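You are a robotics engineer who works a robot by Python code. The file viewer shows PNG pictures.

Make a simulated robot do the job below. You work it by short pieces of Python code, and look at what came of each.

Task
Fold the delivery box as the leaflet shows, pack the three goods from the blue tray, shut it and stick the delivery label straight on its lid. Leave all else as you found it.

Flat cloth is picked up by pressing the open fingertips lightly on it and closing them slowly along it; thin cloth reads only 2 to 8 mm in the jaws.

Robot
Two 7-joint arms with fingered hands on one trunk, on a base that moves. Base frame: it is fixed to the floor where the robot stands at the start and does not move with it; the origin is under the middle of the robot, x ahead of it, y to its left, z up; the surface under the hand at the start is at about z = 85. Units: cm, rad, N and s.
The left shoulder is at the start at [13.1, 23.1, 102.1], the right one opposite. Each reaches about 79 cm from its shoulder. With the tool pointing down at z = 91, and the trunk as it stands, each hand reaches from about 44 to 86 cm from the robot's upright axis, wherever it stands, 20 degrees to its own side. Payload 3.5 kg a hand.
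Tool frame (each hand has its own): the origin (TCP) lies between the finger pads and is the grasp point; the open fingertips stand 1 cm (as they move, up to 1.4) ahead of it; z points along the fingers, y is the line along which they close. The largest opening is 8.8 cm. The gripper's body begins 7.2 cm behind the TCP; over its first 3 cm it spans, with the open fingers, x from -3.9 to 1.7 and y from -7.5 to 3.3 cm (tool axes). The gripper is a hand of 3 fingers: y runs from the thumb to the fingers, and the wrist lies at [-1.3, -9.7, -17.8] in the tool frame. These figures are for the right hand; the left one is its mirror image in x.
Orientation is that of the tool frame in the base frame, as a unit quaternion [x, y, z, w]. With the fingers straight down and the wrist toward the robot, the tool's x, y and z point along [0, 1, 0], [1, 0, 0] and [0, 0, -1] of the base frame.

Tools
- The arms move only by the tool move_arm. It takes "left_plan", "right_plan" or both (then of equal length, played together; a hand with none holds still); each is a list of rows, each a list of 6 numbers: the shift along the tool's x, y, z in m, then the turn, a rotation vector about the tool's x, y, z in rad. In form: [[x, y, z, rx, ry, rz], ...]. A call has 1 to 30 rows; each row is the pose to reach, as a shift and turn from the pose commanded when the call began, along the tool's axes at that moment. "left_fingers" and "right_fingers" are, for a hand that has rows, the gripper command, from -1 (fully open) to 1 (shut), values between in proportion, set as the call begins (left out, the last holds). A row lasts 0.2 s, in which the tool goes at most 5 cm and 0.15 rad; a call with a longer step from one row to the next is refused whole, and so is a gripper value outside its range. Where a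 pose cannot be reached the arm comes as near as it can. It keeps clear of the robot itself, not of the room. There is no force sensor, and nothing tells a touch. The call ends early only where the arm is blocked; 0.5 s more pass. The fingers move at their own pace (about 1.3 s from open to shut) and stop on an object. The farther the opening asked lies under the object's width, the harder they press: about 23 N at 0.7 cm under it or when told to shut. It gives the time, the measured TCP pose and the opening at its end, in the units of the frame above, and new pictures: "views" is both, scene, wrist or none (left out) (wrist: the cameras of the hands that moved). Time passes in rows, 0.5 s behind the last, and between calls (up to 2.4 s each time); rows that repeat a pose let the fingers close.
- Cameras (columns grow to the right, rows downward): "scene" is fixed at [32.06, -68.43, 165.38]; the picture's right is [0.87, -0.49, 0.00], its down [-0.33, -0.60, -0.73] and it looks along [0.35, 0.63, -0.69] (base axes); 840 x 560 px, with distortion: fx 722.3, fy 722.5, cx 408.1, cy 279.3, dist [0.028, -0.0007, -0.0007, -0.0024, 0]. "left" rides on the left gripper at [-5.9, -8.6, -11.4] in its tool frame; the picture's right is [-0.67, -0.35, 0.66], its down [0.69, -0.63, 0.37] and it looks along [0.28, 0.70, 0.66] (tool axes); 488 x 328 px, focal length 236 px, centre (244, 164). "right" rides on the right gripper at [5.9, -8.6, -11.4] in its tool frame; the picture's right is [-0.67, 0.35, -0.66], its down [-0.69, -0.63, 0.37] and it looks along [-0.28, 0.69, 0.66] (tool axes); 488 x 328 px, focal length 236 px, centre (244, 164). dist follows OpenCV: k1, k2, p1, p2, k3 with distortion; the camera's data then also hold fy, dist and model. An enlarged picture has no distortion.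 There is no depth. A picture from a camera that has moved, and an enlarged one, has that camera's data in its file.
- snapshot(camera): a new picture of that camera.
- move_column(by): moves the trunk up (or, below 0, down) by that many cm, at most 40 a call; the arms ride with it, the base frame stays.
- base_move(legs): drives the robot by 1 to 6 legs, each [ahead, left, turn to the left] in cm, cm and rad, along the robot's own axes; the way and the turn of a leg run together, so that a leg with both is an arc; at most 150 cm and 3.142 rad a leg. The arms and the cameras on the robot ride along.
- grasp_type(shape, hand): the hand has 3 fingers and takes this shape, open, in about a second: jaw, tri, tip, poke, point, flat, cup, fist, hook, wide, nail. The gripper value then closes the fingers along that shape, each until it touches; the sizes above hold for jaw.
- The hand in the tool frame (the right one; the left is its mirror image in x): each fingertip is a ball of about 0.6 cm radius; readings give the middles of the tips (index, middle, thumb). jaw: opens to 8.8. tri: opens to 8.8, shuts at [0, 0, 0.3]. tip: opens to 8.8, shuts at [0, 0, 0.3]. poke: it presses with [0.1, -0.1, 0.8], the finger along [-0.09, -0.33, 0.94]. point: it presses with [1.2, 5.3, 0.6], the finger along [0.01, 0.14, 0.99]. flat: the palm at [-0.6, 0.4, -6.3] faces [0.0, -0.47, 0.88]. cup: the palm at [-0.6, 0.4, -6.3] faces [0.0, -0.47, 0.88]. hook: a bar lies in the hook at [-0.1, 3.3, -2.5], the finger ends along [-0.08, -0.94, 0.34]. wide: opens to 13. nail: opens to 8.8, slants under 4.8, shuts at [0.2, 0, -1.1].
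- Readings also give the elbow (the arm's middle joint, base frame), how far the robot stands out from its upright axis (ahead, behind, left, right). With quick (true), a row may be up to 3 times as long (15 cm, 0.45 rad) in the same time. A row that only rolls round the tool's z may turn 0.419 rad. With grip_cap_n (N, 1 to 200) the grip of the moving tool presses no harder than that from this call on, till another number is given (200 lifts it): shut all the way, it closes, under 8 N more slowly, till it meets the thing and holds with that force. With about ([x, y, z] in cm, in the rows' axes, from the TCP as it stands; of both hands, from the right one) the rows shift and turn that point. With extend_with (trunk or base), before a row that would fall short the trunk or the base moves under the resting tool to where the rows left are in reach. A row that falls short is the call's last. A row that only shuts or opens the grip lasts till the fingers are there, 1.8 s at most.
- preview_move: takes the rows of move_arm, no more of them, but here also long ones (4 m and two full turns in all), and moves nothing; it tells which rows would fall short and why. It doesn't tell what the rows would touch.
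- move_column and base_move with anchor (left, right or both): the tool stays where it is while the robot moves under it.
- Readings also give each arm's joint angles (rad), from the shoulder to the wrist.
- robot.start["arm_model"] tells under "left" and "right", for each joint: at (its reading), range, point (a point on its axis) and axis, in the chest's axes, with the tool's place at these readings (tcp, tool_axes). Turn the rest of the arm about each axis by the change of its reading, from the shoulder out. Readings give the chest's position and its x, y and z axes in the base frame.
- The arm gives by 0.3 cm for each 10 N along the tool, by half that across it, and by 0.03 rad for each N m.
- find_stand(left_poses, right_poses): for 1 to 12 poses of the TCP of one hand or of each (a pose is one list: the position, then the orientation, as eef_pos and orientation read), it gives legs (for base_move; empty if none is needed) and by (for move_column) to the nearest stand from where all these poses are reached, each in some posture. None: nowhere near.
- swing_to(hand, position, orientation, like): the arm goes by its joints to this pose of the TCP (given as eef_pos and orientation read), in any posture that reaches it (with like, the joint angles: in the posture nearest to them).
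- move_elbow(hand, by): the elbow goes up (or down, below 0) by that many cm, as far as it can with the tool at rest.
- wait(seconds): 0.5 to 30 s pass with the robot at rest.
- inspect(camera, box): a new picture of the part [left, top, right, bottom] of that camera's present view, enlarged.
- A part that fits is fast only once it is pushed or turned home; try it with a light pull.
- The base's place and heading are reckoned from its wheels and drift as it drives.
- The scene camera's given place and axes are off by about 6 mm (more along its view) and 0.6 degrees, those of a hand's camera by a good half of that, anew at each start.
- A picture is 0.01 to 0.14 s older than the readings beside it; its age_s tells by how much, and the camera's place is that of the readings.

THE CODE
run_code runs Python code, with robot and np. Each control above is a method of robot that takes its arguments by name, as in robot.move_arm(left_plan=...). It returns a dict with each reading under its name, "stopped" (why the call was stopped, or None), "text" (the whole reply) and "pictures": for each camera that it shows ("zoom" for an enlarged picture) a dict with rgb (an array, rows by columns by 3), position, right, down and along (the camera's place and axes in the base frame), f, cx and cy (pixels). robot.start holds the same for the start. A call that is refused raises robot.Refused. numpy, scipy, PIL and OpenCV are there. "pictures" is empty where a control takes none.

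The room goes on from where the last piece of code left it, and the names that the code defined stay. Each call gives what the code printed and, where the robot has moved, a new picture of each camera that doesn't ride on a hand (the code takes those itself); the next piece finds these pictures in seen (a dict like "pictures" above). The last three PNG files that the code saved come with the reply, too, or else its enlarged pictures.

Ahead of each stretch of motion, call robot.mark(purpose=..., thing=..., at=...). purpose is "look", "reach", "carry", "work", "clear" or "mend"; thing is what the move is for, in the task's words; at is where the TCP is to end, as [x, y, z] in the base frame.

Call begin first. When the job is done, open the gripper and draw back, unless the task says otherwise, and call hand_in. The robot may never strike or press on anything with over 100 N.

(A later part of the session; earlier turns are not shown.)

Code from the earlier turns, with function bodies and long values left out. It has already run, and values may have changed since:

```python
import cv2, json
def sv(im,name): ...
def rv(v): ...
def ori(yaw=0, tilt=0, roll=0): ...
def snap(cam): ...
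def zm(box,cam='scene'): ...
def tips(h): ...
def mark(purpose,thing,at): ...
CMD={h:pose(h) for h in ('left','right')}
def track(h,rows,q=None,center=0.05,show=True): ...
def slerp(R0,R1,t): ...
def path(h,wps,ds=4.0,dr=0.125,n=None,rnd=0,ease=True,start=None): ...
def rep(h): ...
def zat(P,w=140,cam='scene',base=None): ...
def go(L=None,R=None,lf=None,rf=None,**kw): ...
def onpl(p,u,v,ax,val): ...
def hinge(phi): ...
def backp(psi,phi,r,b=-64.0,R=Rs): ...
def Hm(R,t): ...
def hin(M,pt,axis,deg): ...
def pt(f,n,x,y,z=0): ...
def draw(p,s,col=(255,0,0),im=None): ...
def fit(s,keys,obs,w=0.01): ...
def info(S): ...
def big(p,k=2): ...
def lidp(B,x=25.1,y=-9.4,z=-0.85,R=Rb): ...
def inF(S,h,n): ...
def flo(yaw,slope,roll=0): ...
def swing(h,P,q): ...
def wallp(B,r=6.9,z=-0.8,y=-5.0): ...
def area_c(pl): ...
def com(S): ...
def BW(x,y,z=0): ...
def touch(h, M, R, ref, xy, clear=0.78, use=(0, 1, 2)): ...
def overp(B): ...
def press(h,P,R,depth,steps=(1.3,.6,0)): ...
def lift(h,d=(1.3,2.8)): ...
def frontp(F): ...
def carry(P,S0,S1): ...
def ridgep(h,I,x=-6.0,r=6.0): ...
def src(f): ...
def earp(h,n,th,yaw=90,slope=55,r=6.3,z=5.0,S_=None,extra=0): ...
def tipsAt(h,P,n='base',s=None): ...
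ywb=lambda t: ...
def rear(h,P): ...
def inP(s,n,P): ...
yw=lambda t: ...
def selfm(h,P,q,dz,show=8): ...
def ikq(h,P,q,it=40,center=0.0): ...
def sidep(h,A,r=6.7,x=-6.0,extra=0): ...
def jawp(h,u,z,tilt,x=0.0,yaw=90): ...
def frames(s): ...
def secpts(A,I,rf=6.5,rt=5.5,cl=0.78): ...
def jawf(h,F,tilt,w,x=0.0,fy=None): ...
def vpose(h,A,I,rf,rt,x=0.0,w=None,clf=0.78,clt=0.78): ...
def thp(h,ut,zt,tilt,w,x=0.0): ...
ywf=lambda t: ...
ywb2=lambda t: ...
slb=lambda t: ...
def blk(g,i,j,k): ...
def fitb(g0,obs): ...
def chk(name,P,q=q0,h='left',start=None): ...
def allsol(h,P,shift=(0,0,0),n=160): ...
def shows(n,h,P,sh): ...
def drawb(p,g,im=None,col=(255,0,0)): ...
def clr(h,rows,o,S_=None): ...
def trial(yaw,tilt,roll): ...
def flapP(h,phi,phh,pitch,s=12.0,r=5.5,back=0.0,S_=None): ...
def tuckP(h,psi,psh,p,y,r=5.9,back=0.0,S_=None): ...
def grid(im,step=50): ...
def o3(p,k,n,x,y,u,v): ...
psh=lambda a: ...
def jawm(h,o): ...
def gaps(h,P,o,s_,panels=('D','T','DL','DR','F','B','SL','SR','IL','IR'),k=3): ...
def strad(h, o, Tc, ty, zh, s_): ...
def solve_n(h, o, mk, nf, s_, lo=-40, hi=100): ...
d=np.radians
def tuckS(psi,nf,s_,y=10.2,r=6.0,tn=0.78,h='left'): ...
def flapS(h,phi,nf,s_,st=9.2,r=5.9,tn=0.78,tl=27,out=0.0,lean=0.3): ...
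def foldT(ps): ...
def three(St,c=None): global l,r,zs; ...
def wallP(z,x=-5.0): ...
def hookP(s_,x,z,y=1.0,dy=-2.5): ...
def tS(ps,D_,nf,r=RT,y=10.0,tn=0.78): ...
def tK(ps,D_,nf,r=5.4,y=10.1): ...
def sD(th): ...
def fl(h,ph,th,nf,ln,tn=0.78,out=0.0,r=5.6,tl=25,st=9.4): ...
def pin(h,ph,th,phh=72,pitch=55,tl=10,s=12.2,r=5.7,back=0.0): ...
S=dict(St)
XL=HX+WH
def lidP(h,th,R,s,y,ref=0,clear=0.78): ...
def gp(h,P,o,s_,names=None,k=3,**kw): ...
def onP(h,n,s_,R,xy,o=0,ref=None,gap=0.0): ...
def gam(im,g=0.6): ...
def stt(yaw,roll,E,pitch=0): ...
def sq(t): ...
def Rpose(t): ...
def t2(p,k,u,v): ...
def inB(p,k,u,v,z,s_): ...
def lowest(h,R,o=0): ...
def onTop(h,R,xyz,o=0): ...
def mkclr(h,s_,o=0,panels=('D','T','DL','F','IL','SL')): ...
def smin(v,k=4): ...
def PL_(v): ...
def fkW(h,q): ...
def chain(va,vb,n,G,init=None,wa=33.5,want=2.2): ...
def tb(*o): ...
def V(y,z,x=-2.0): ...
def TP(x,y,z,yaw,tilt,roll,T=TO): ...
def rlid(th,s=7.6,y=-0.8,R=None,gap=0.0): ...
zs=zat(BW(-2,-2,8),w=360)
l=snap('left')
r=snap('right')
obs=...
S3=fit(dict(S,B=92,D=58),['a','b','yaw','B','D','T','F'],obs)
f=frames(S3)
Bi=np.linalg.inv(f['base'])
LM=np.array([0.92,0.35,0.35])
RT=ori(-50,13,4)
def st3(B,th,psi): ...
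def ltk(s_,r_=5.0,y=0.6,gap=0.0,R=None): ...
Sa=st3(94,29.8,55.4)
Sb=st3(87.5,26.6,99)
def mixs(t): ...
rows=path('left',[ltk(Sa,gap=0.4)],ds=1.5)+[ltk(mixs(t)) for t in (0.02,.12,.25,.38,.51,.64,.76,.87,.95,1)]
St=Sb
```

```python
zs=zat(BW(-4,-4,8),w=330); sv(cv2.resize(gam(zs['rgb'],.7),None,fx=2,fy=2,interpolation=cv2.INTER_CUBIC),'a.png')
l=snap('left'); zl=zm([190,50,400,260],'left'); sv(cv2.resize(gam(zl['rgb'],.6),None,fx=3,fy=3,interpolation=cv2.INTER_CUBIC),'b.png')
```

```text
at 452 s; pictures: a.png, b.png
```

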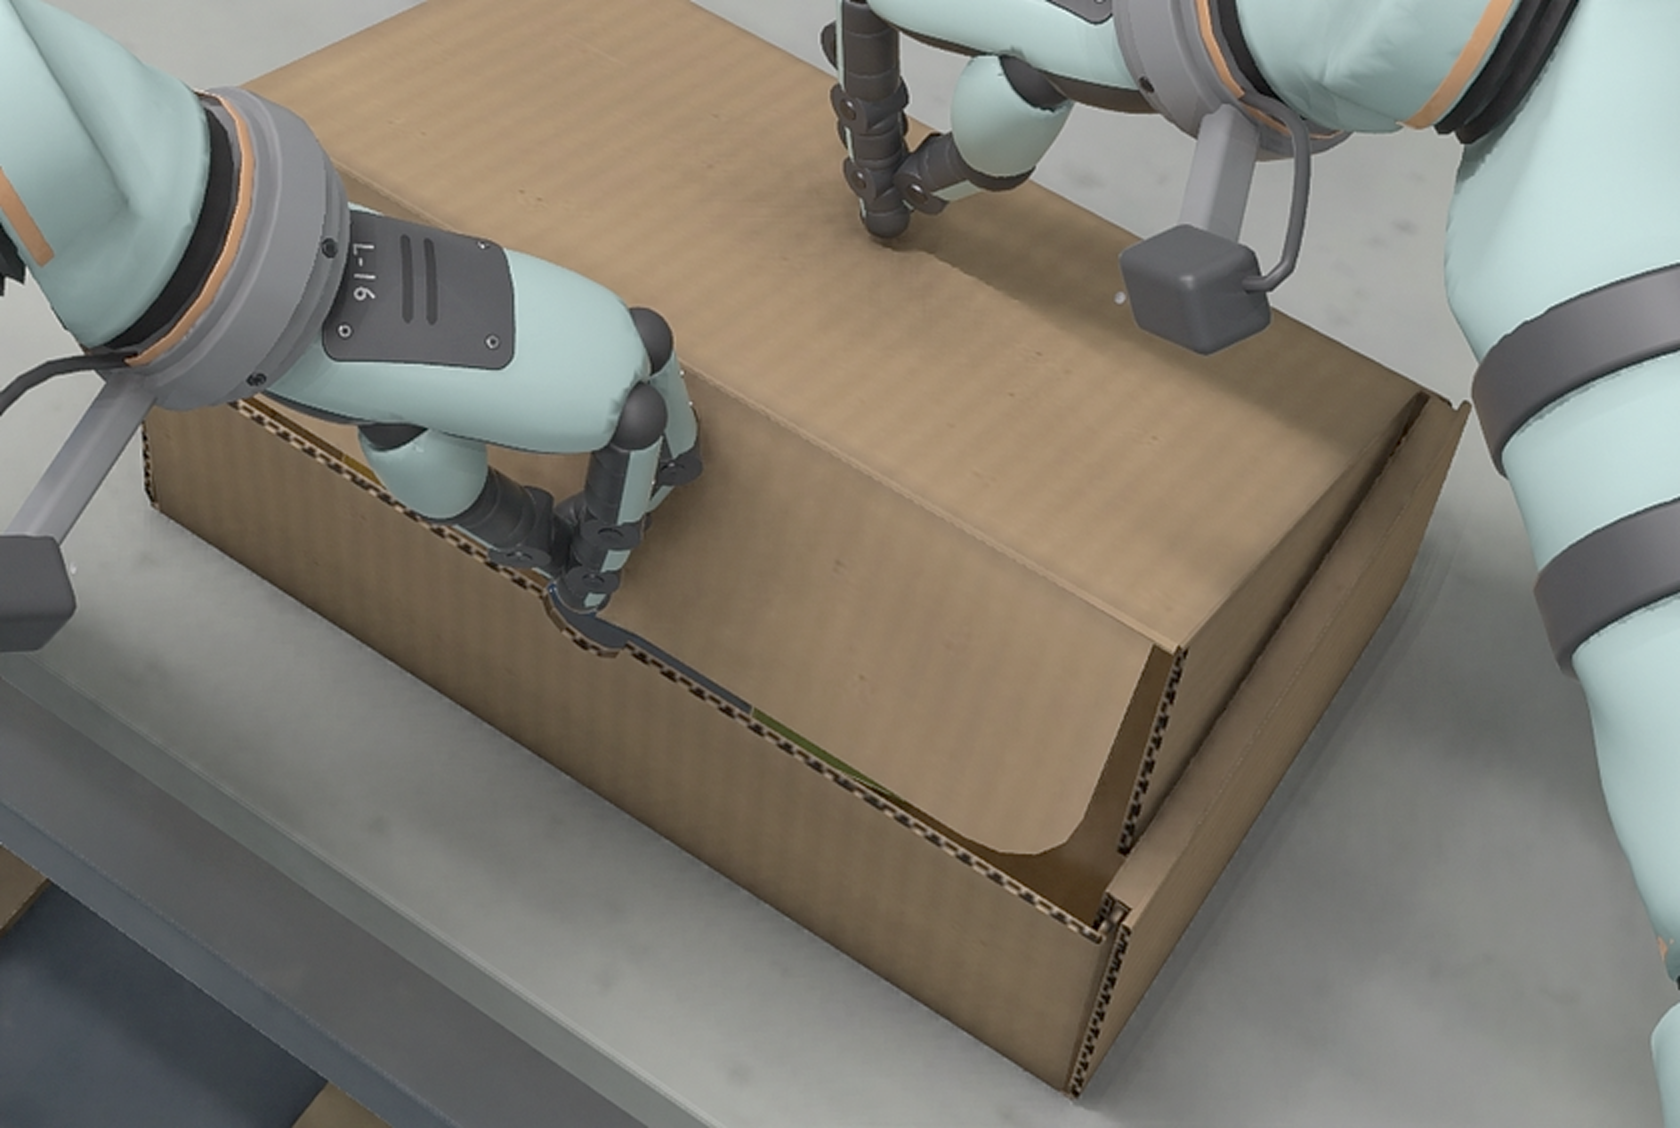

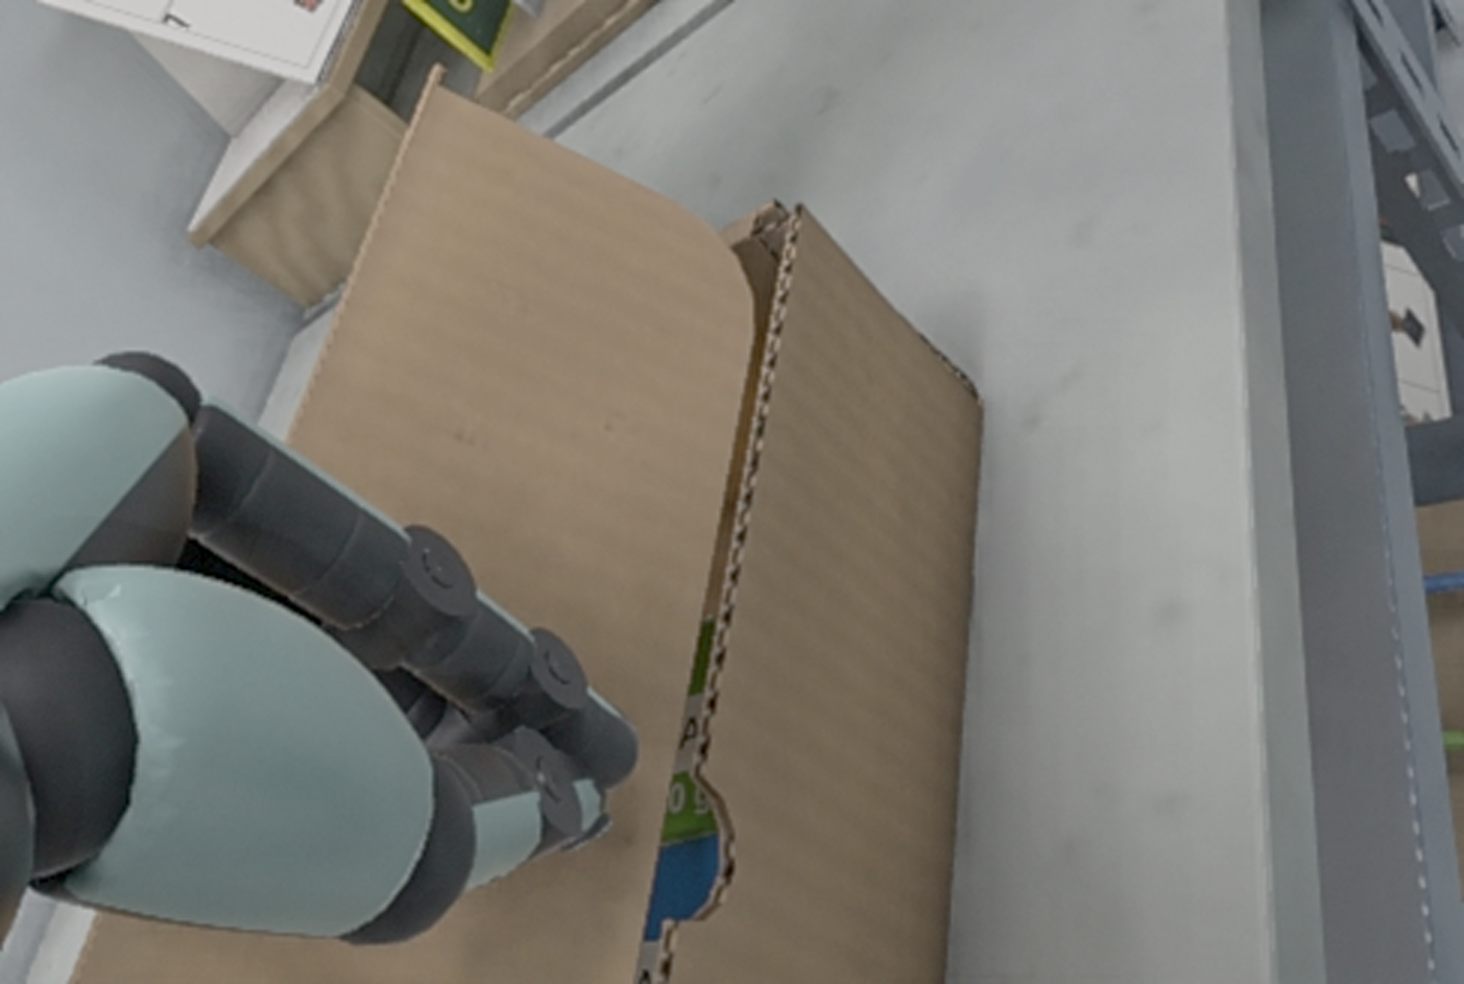

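```python
obs=[o3(zs,2,'SL',-8.8,13.6,156,508),o3(zs,2,'SR',-8.8,-13.6,1076,1098),o3(zs,2,'SR',8.8,-13.6,1405,583),o3(zs,2,'F',-16.57,-13.35,1108,938),
o3(zs,2,'D',16.57,-12.55,1424,393),o3(zs,2,'D',33.47,-12.55,1183,649),o3(zs,2,'T',33.47,-12.1,1153,642),
o3(zs,2,'T',40.55,-10,968,838),o3(zs,2,'T',38.9,-12.1,1087,812),
o3(zl,3,'T',33.47,-12.1,440,84),o3(zl,3,'D',33.47,-12.55,437,66),o3(zl,3,'T',40.55,-10,754,320),o3(zl,3,'T',38.9,-12.1,690,212),o3(zl,3,'F',-16.57,-13.35,797,207),o3(zl,3,'SR',-8.8,-13.6,982,400)]
def rep_(s_):
    f=frames(s_); Bi=np.linalg.inv(frames(S)['base'])
    print('theta',round(180-s_['B']-s_['D'],1),{nm:np.round((Bi@np.r_[p_,1])[[0,2]],2).tolist() for nm,p_ in (('hinge',pt(f,'D',16.57,0)),('crease',pt(f,'D',33.47,0)),('tip',pt(f,'T',40.55,0)),('front top',pt(f,'F',-16.57,0)),('fb',pt(f,'base',-8.7,0)),('bb',pt(f,'base',8.7,0)))})
S4=fit(Sb,['a','b','yaw','B','D','T','F'],obs); rep_(S4)
S4b=fit(S4,['a','b','yaw','z','pitch','B','D','T','F'],obs); rep_(S4b)
print('L mid in T',inP(S4b,'T',tips('left')[1]),'R idx',inP(S4b,'D',tips('right')[0]))
def t2(p,k,u,v): return (p,(u+.5)/k-.5,(v+.5)/k-.5)
print('notch right corner',tb(t2(zs,2,622,647),t2(zl,3,699,772)),'tuck corner',tb(t2(zs,2,968,838),t2(zl,3,754,320)), 'F right top',tb(t2(zs,2,1108,938),t2(zl,3,797,207)))
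```

```text
{'a': 54.19, 'b': -51.86, 'yaw': 0.31, 'B': 92.77, 'D': 61.8, 'T': 96.86, 'F': 85.25} res mm [1.3 0.5 0.5 0.7 1.  0.6 1.8 2.1 3.9 0.4 1.5 1.  1.6 0.2 0.4]
theta 25.4 {'hinge': [9.12, 7.86], 'crease': [-6.14, 15.12], 'tip': [-8.4, 8.41], 'front top': [-8.55, 7.84], 'fb': [-7.9, 0.0], 'bb': [9.5, 0.0]}
{'a': 54.22, 'b': -51.86, 'yaw': 0.36, 'z': 85.09, 'pitch': -0.07, 'B': 93.18, 'D': 61.17, 'T': 96.93, 'F': 85.14} res mm [0.9 0.4 0.5 0.5 0.7 0.4 2.  2.1 4.  0.3 1.5 1.  1.6 0.4 0.5]
theta 25.7 {'hinge': [9.1, 7.77], 'crease': [-6.12, 15.1], 'tip': [-8.4, 8.4], 'front top': [-8.53, 7.77], 'fb': [-7.87, -0.07], 'bb': [9.53, -0.09]}
L mid in T [38.2  0.6 -1.3] R idx [24.1 -0.8 -0.8]
notch right corner [-8.88 -1.01  8.03] tuck corner [-8.68 -9.85  8.43] F right top [ -8.62 -13.33   7.78]
at 452 s; pictures: none, as the robot has not moved
```

```python
S.update({k:S4[k] for k in('a','b','yaw','B','D','T','F')})
LM=np.array([0.8,0.09,0.22]); RT2=rv([0,d(-22),0])@RT
Sc=st3(92.8,25.4,104.5)
Pm=ltk(st3(92.8,25.4,98),r_=5.2,y=0.55,R=slerp(RT,RT2,0.7)); Pe=ltk(Sc,r_=5.4,y=0.55,R=RT2); Pe=(Pe[0]+[0.1,0,0],Pe[1])
rows=path('left',[Pm,Pe],n=8)
print(np.round(inP(S,'base',CMD['left'][0]),2),np.round(inP(S,'base',Pe[0]),2),gp('left',Pe,-1.0,Sc,k=6)); o=track('left',rows,show=7)
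go(L=rows); rep('right')
def two():
    global zs,zl,l
    zs=zat(BW(-4.8,-4,8),w=330); sv(cv2.resize(gam(zs['rgb'],.7),None,fx=2,fy=2,interpolation=cv2.INTER_CUBIC),'a.png')
    l=snap('left'); zl=zm([190,50,400,260],'left'); sv(cv2.resize(gam(zl['rgb'],.6),None,fx=3,fy=3,interpolation=cv2.INTER_CUBIC),'b.png')
two()
```

```text
[-10.1   0.3  11.1] [-9.3  0.1  9.8] [(-0.3, 'T', 'M0'), (0.4, 'T', 'M1'), (0.4, 'T', 'T0'), (0.6, 'T', 'I0'), (0.9, 'F', 'I0'), (1.0, 'F', 'T0')]
0 [ 1.77  0.99 -0.95  2.11  1.55 -1.35  1.08] err 0.00 elbow [ 32. -14. 104.] wrist [ 35. -41. 111.]
7 [ 1.64  0.97 -0.97  2.29  1.05 -1.37  1.15] err 0.00 elbow [ 32. -13. 100.] wrist [ 31. -41. 106.]
left tcp [ 44.76 -51.59  95.09] off [-0.14  0.18  0.11] rot [ 0.  0. -0.] w 0.02 q [ 1.66  0.97 -0.96  2.31  1.07 -1.39  1.17] elbow [ 31. -13. 101.]
   tips [[44.48, -52.1, 94.6], [45.47, -51.17, 95.23], [44.79, -51.55, 94.98]] tool [[-0.69, 0.04, 0.32], [0.8, 0.09, 0.22], [0.01, -0.06, 0.1]]
right tcp [ 56.45 -52.4   97.08] off [-0.27 -0.14 -0.03] rot [-0.1  0.   0.3] w 0.0 q [ 1.96  0.78 -1.16  1.11 -1.4   1.39  2.15] elbow [ 34. -82. 107.]
   tips [[56.05, -52.62, 96.96], [57.36, -52.13, 96.62], [56.93, -52.3, 97.12]] tool [[0.34, -0.32, 0.11], [-0.87, 0.39, 0.44], [-0.44, 0.2, -0.05]]
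at 454 s; pictures: scene, a.png, b.png
```

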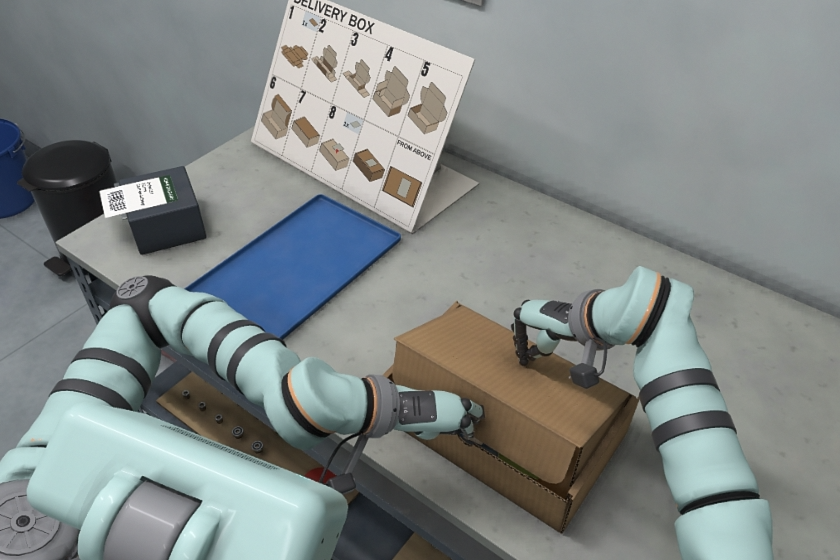

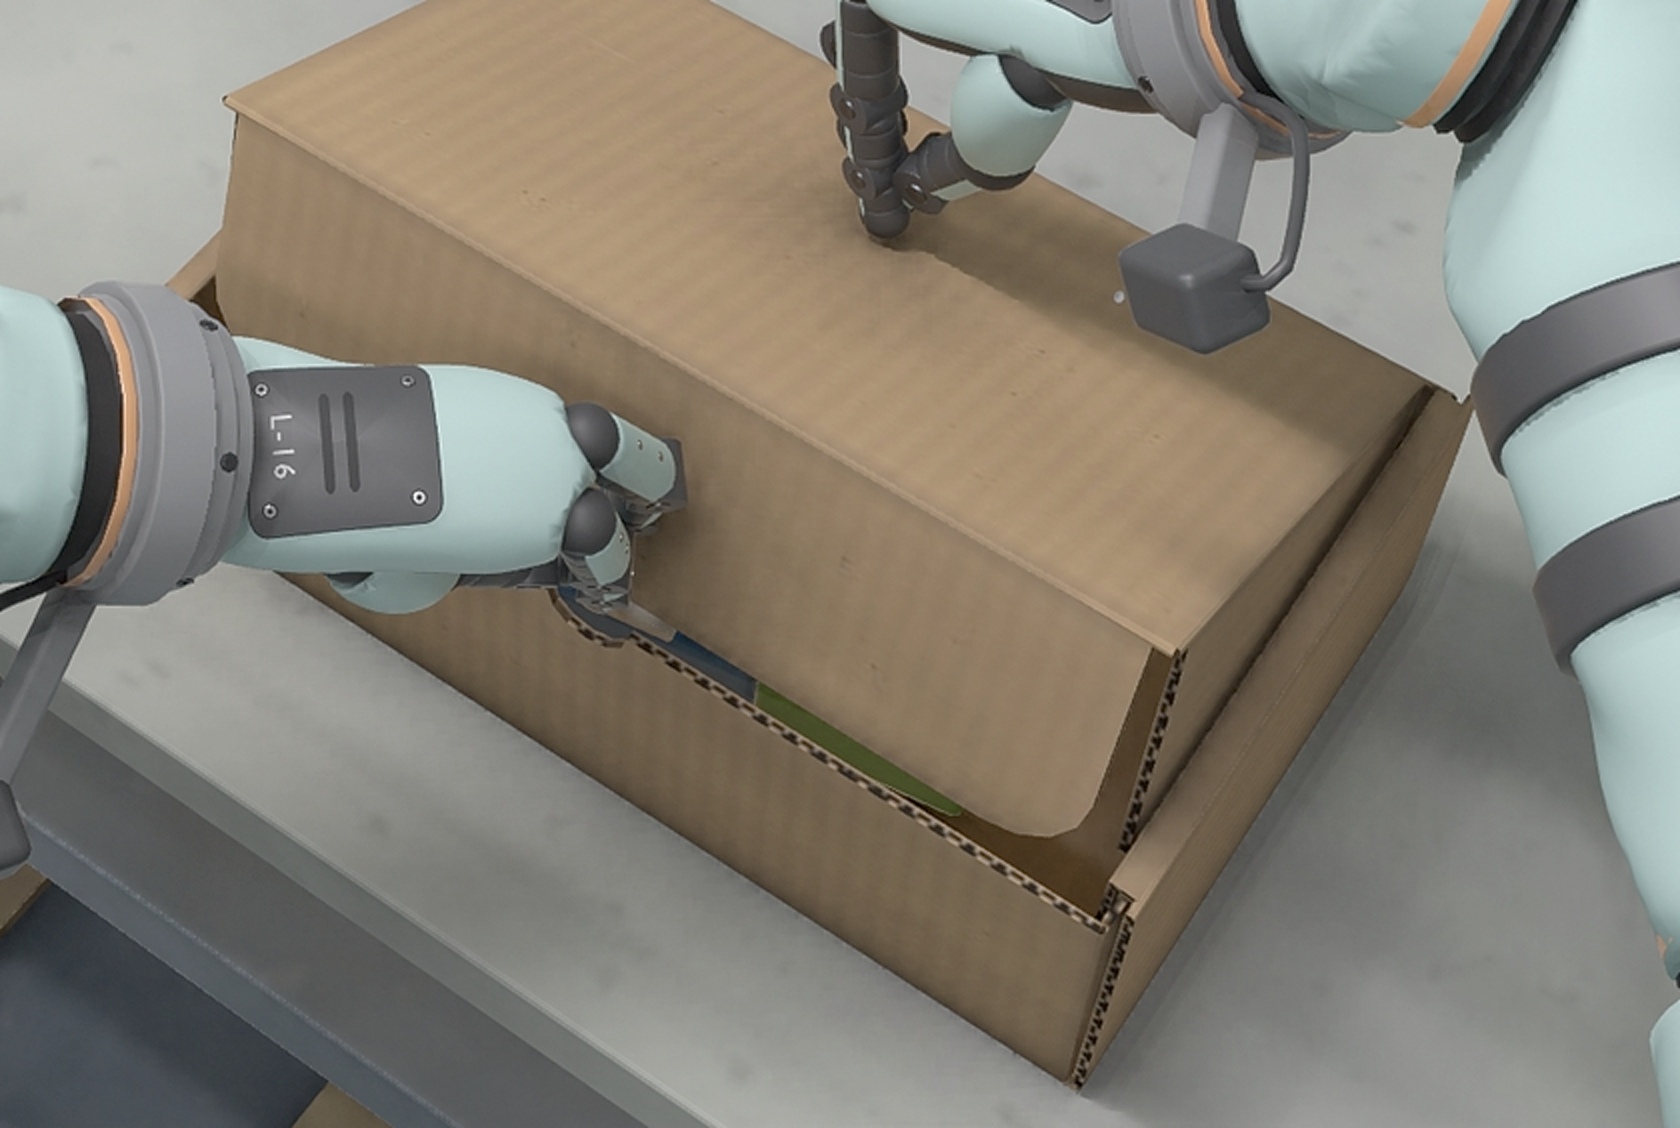

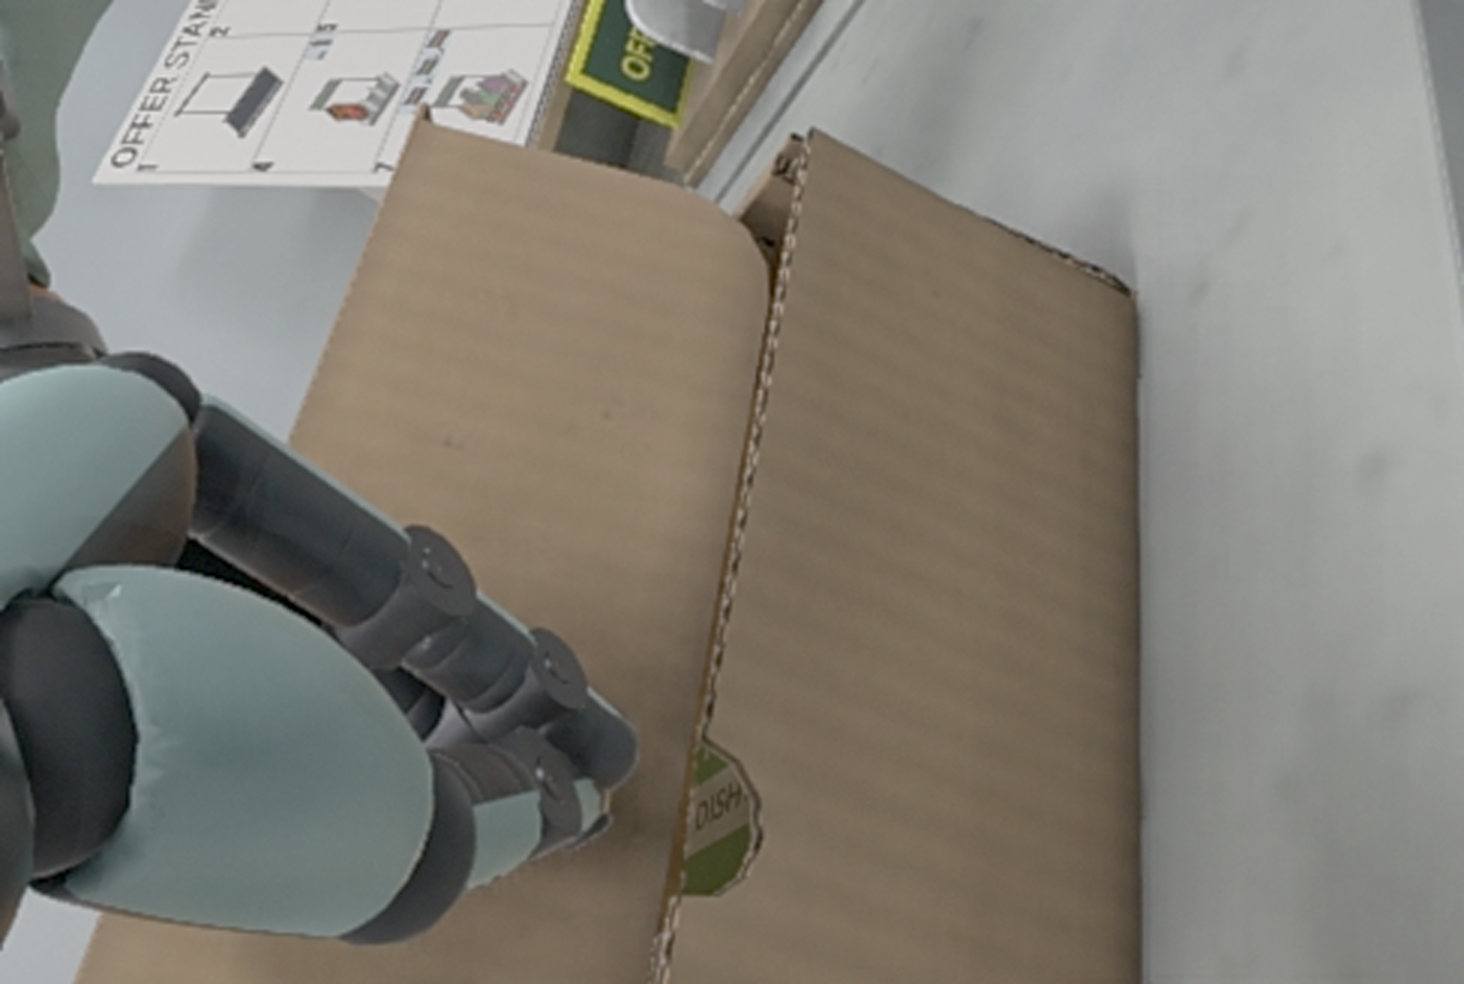

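```python
obs=[o3(zs,2,'D',33.47,12.55,224,99),o3(zs,2,'SR',-8.8,-13.6,1080,1088),o3(zs,2,'SR',8.8,-13.6,1410,578),o3(zs,2,'F',-16.57,-13.35,1112,929),
o3(zs,2,'D',16.57,-12.55,1429,387),o3(zs,2,'D',33.47,-12.55,1179,652),o3(zs,2,'T',33.47,-12.1,1149,646),
o3(zs,2,'T',40.55,-10,982,820),o3(zs,2,'T',38.9,-12.1,1093,800),
o3(zl,3,'T',33.47,-12.1,430,124),o3(zl,3,'D',33.47,-12.55,423,108),o3(zl,3,'T',40.55,-10,771,280),o3(zl,3,'T',38.9,-12.1,690,187),o3(zl,3,'F',-16.57,-13.35,811,131),o3(zl,3,'SR',-8.8,-13.6,1138,295)]
S5=fit(Sc,['a','b','yaw','B','D','T','F'],obs); rep_(S5)
print('notch right corner',tb(t2(zs,2,630,640),t2(zl,3,705,738)),'tuck corner',tb(t2(zs,2,982,820),t2(zl,3,771,280)), 'F right top',tb(t2(zs,2,1112,929),t2(zl,3,811,131)))
print('L mid in T',inP(S5,'T',tips('left')[1]),'R idx',inP(S5,'D',tips('right')[0]))
```

```text
{'a': 54.46, 'b': -51.87, 'yaw': 0.11, 'B': 93.61, 'D': 61.55, 'T': 100.98, 'F': 84.99} res mm [0.4 0.5 0.3 0.7 0.7 0.5 2.5 1.1 4.6 1.6 1.  1.8 1.2 2.  1.1]
theta 24.8 {'hinge': [8.47, 7.85], 'crease': [-6.86, 14.95], 'tip': [-8.56, 8.08], 'front top': [-9.12, 7.84], 'fb': [-8.43, 0.0], 'bb': [8.97, 0.0]}
notch right corner [-9.46 -1.15  8.07] tuck corner [-8.76 -9.95  8.13] F right top [ -9.23 -13.42   8.01]
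L mid in T [38.7  0.7 -0.6] R idx [24.2 -0.8 -0.8]
at 454 s; pictures: none, as the robot has not moved
```

```python
S.update({k:S5[k] for k in('a','b','yaw','B','D','T','F')})
pl,Rl=CMD['left']; pr,Rr_=CMD['right']
fr=[0.08,0.2,0.35,0.5,0.65,0.8,0.92,1]
Rr=[(pr+np.array([-0.35,0,-1.05])*t,Rr_) for t in fr]
Lr=[(pl+np.array([0.15*min(1,t/0.2)-0.3*max(0,t-0.5)/0.5,0,-0.6*min(1,t/0.35)]),Rl) for t in fr]
mark('work','lid of the delivery box: shut it',Rr[-1][0])
go(L=Lr,R=Rr); two()
```

```text
left tcp [ 44.69 -51.7   94.34] off [-0.06  0.07 -0.04] rot [ 0.   0.1 -0.2] w 0.02 q [ 1.64  0.96 -0.97  2.32  1.04 -1.4   1.18] elbow [ 31. -13. 100.]
   tips [[44.41, -52.21, 93.85], [45.35, -51.26, 94.47], [44.72, -51.66, 94.23]] tool [[-0.69, 0.04, 0.32], [0.78, 0.04, 0.19], [0.01, -0.06, 0.1]]
right tcp [ 56.26 -52.26  96.27] off [-0.11 -0.01  0.21] rot [-0.1 -0.1  0. ] w 0.0 q [ 1.94  0.79 -1.16  1.14 -1.4   1.37  2.18] elbow [ 35. -83. 107.]
   tips [[55.85, -52.48, 96.15], [57.17, -52.0, 95.82], [56.8, -52.14, 96.27]] tool [[0.34, -0.32, 0.11], [-0.87, 0.39, 0.44], [-0.5, 0.24, -0.01]]
at 456 s; pictures: scene, a.png, b.png
```

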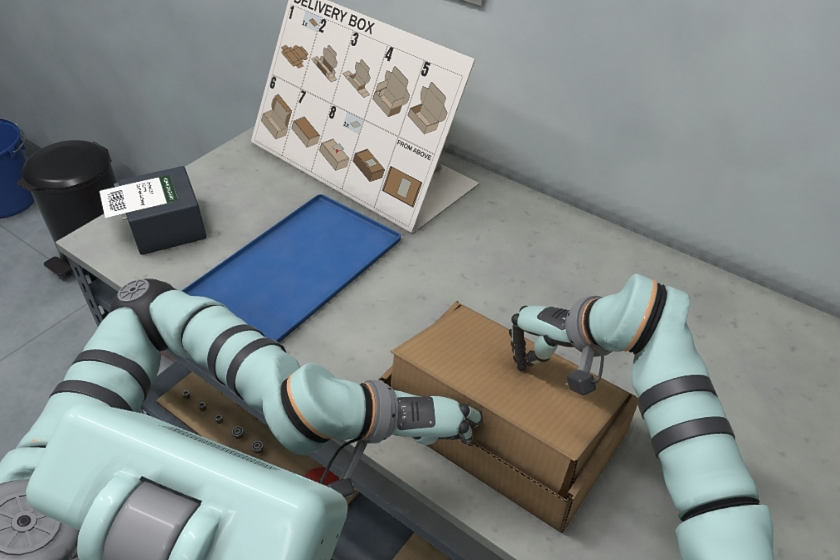

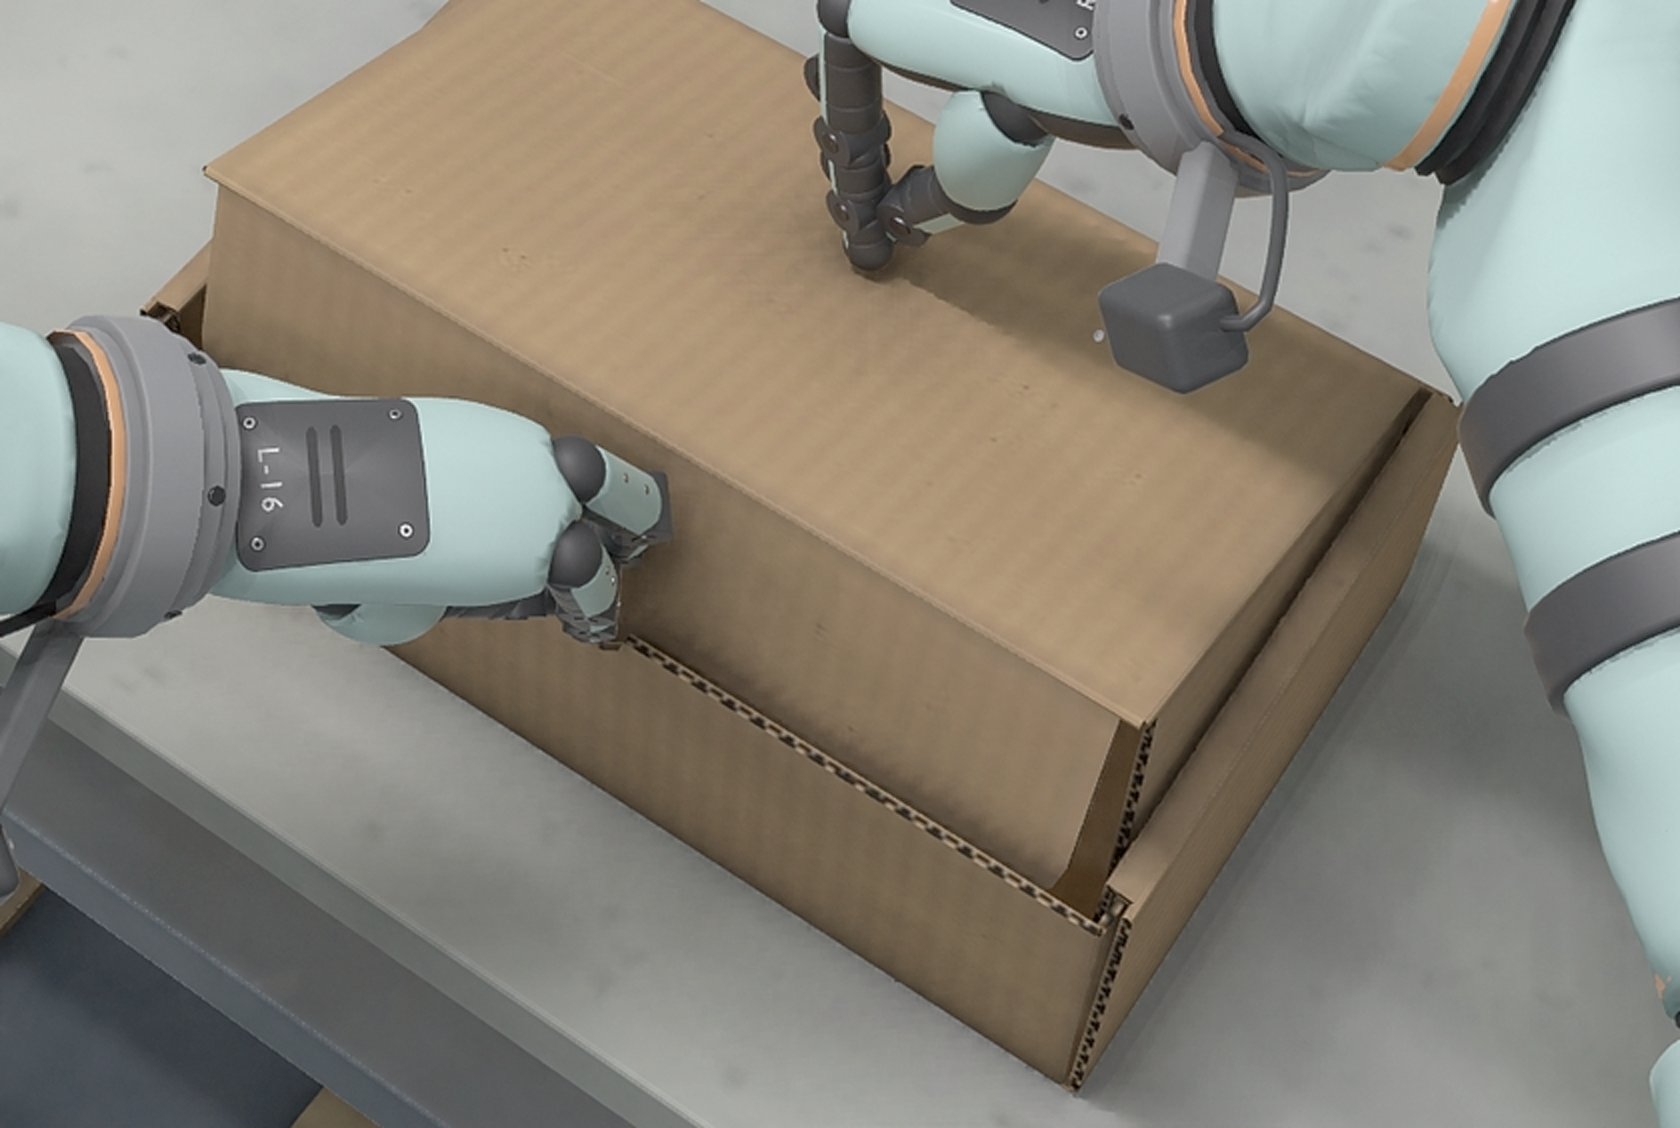

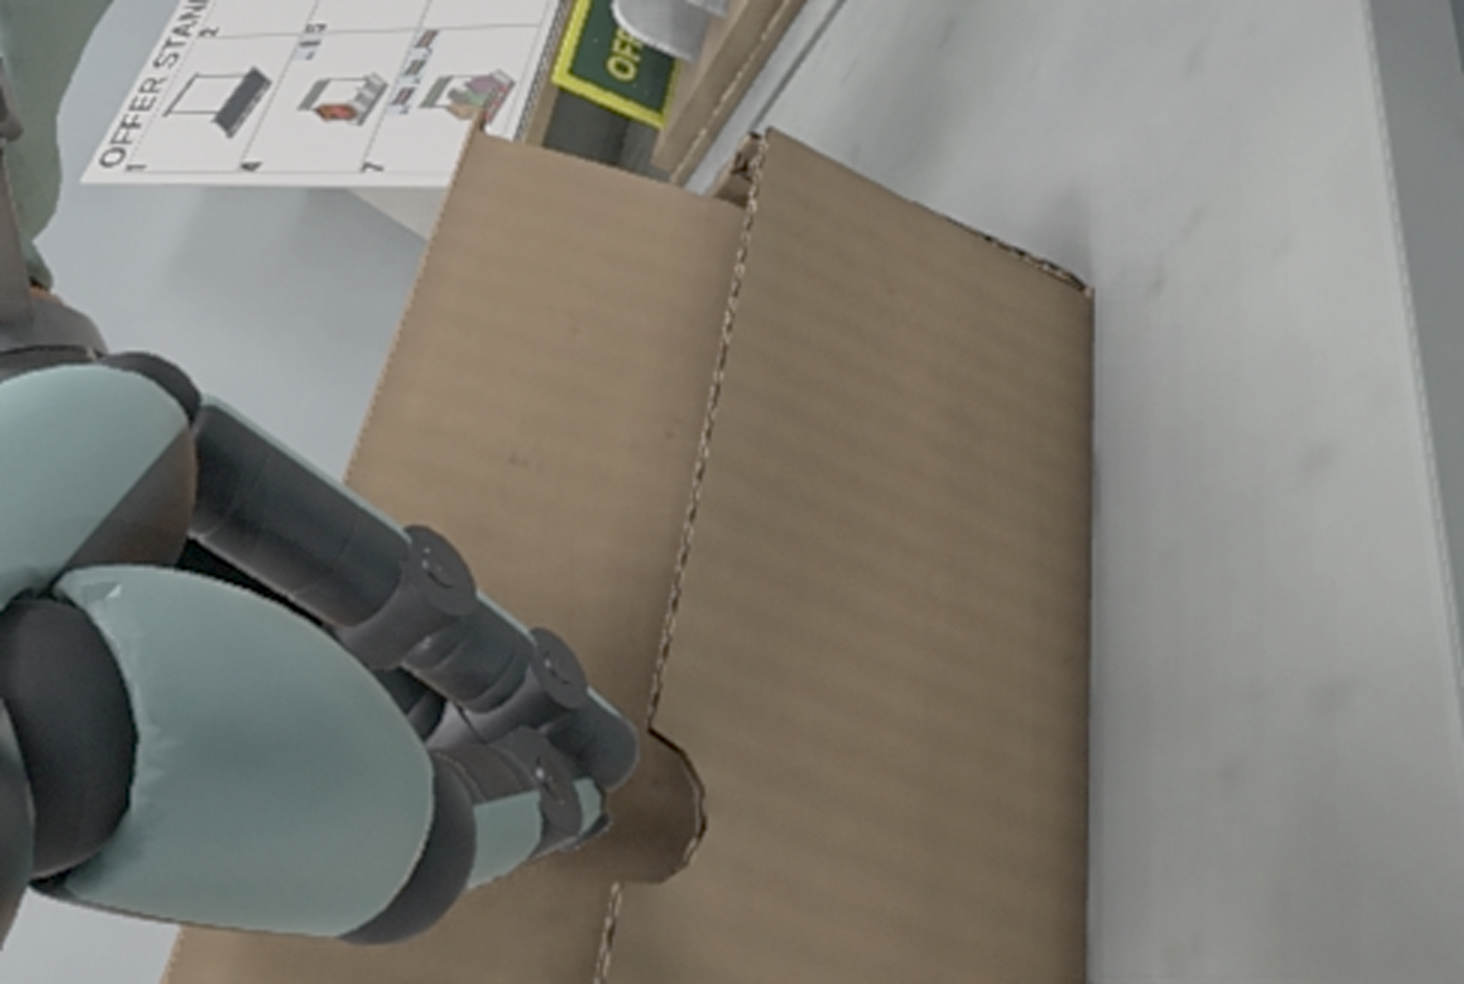

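```python
Sd=st3(93.5,18.5,100); RP=ori(-50,10,4)
LI=np.array([-0.69,0.04,0.32])
def llid(th,s=14.6,y=1.0,gap=0.0,B=90):
    M=frames(st3(B,th,95))['D']; return (M@np.array([XL+s,y,-0.8-gap,1.]))[:3]-RP@np.array([0,0.03,0.3]),RP
wps=[(BW(-11.4,0.5,10.6),RT2),(BW(-11.2,0.8,14.6),slerp(RT2,RP,0.5)),(BW(-8.3,1,16.3),RP),llid(18.5,gap=1.2),llid(18.5,gap=0.1)]
Lr=path('left',wps,ds=2.0,rnd=0.8)
print([gp('left',x,-1,Sd,k=1)[0] for x in Lr])
n1=len(Lr); Lr+=[llid(t) for t in (17,15,12.5,10,7.5,5.5,4,3,2.5)]
pr,Rr_=CMD['right']; up=path('right',[(pr+[0,-1,3],Rr_),(pr+[-1,-7,7],Rr_)],n=7,rnd=1)
Rr=[CMD['right']]*(n1+2)+up
print(np.round(inP(S,'base',Lr[-1][0]),2),len(Lr),len(Rr))
mark('work','lid of the delivery box: press it home',Lr[-1][0])
go(L=Lr,R=Rr)
St=st3(88,2.5,92); three(St,c=BW(0,-1,8))
```

```text
[(0.6, 'T', 'M0'), (1.6, 'T', 'M0'), (1.8, 'T', 'M0'), (1.9, 'T', 'M0'), (1.7, 'D', 'M0'), (1.7, 'D', 'I0'), (1.4, 'D', 'I0'), (0.8, 'D', 'I0'), (0.1, 'D', 'I0')]
[-5.9  1.   9.6] 18 18
left tcp [ 48.5  -50.96  94.67] off [-0.04 -0.13 -0.1 ] rot [0.  0.1 0.1] w 0.02 q [ 1.76  0.94 -0.96  1.93  1.63 -1.35  0.92] elbow [ 32. -15. 103.]
   tips [[48.19, -51.42, 94.41], [49.5, -50.6, 94.39], [48.69, -50.8, 94.63]] tool [[-0.55, 0.11, 0.25], [0.98, 0.3, 0.41], [0.24, -0.01, 0.06]]
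right tcp [ 55.17 -59.26 102.92] off [-0.2  -0.01 -0.14] rot [-0.1  0.1  0.2] w 0.0 q [ 2.02  0.95 -1.15  1.14 -1.37  1.56  2.06] elbow [ 32. -86. 110.]
   tips [[54.76, -59.49, 102.8], [56.07, -59.0, 102.46], [55.71, -59.13, 102.92]] tool [[0.34, -0.32, 0.11], [-0.87, 0.39, 0.44], [-0.5, 0.24, -0.01]]
at 463 s; pictures: scene, a.png, b.png, c.png
```

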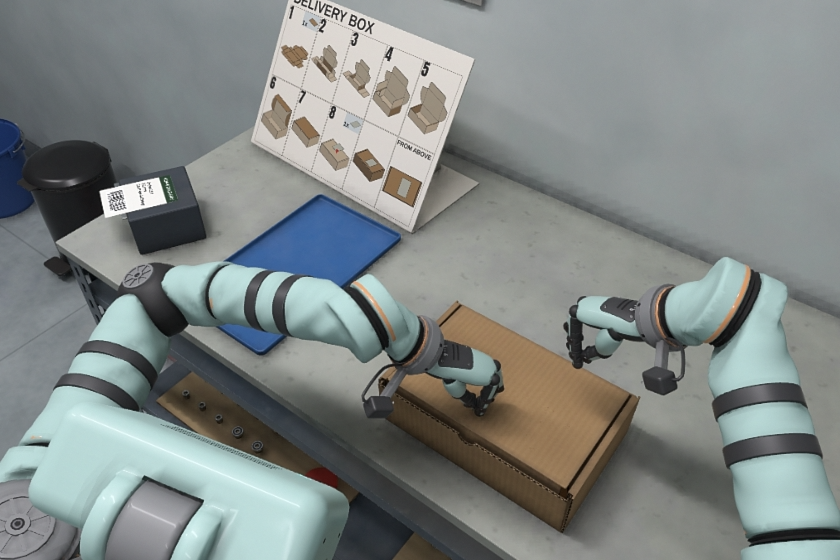

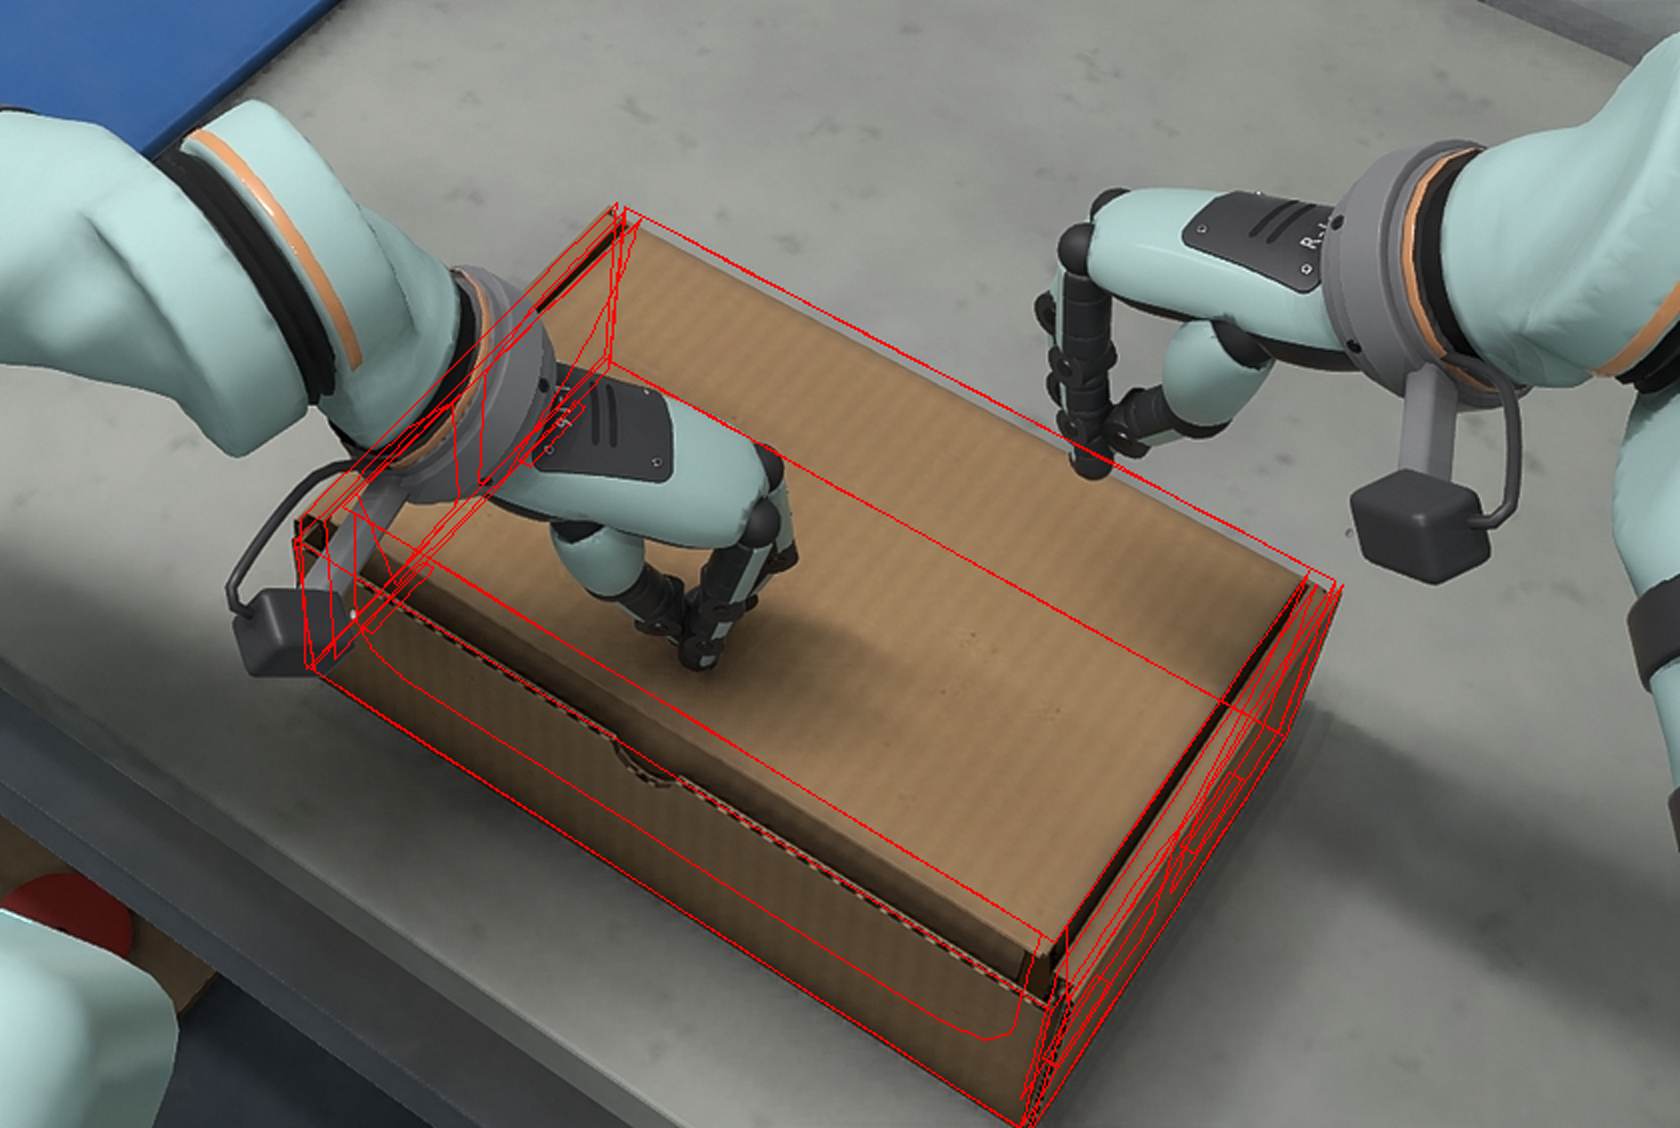

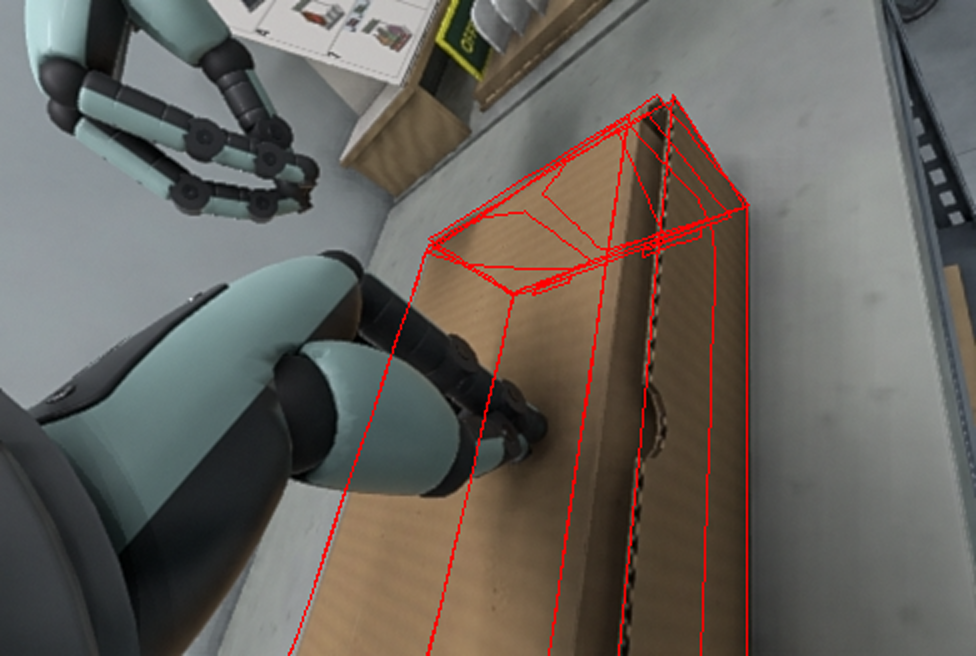

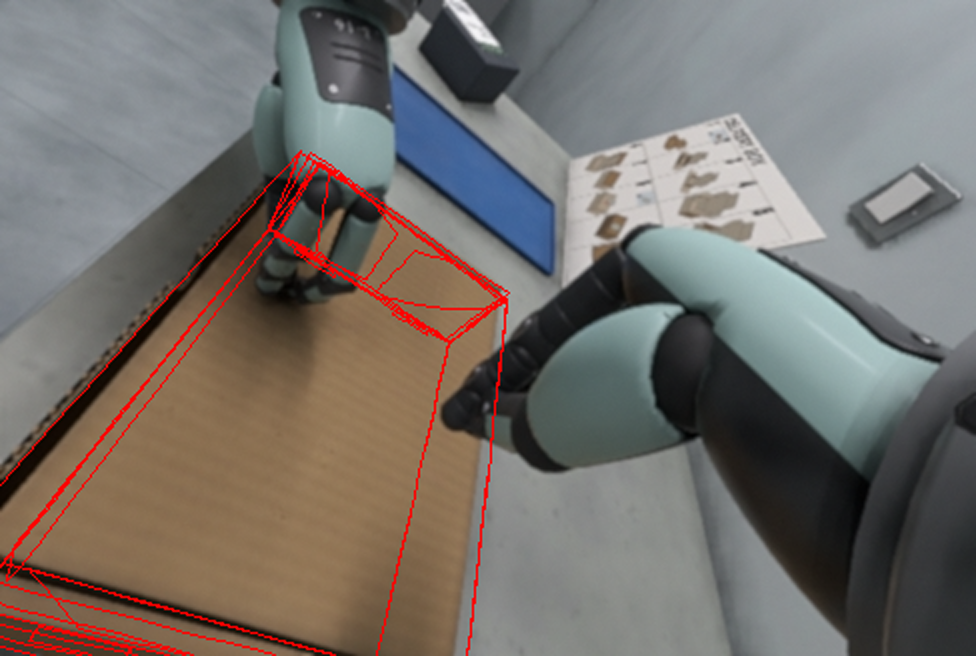

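```python
pl,Rl=CMD['left']
go(L=[(pl+[0,0,-dz],Rl) for dz in (0.25,0.5,0.7,0.85,0.9)])
print([inP(S,'base',t).tolist() for t in tips('left')])
zs=zat(BW(0,-3,6),w=330); sv(cv2.resize(gam(zs['rgb'],.7),None,fx=2,fy=2,interpolation=cv2.INTER_CUBIC),'a.png')
l=snap('left'); zl=zm([190,20,400,230],'left'); sv(cv2.resize(gam(zl['rgb'],.6),None,fx=3,fy=3,interpolation=cv2.INTER_CUBIC),'b.png')
```

```text
left tcp [ 48.45 -51.04  94.03] off [-0.09 -0.2   0.16] rot [ 0.  -0.1  0.1] w 0.02 q [ 1.74  0.94 -0.96  1.94  1.61 -1.34  0.92] elbow [ 32. -14. 103.]
   tips [[48.19, -51.31, 93.66], [49.39, -50.68, 93.76], [48.76, -50.9, 93.97]] tool [[-0.4, -0.02, 0.34], [0.93, 0.27, 0.39], [0.32, 0.08, 0.1]]
[[-6.3, 0.6, 8.5], [-5.1, 1.2, 8.6], [-5.7, 1.0, 8.8]]
at 466 s; pictures: scene, a.png, b.png
```

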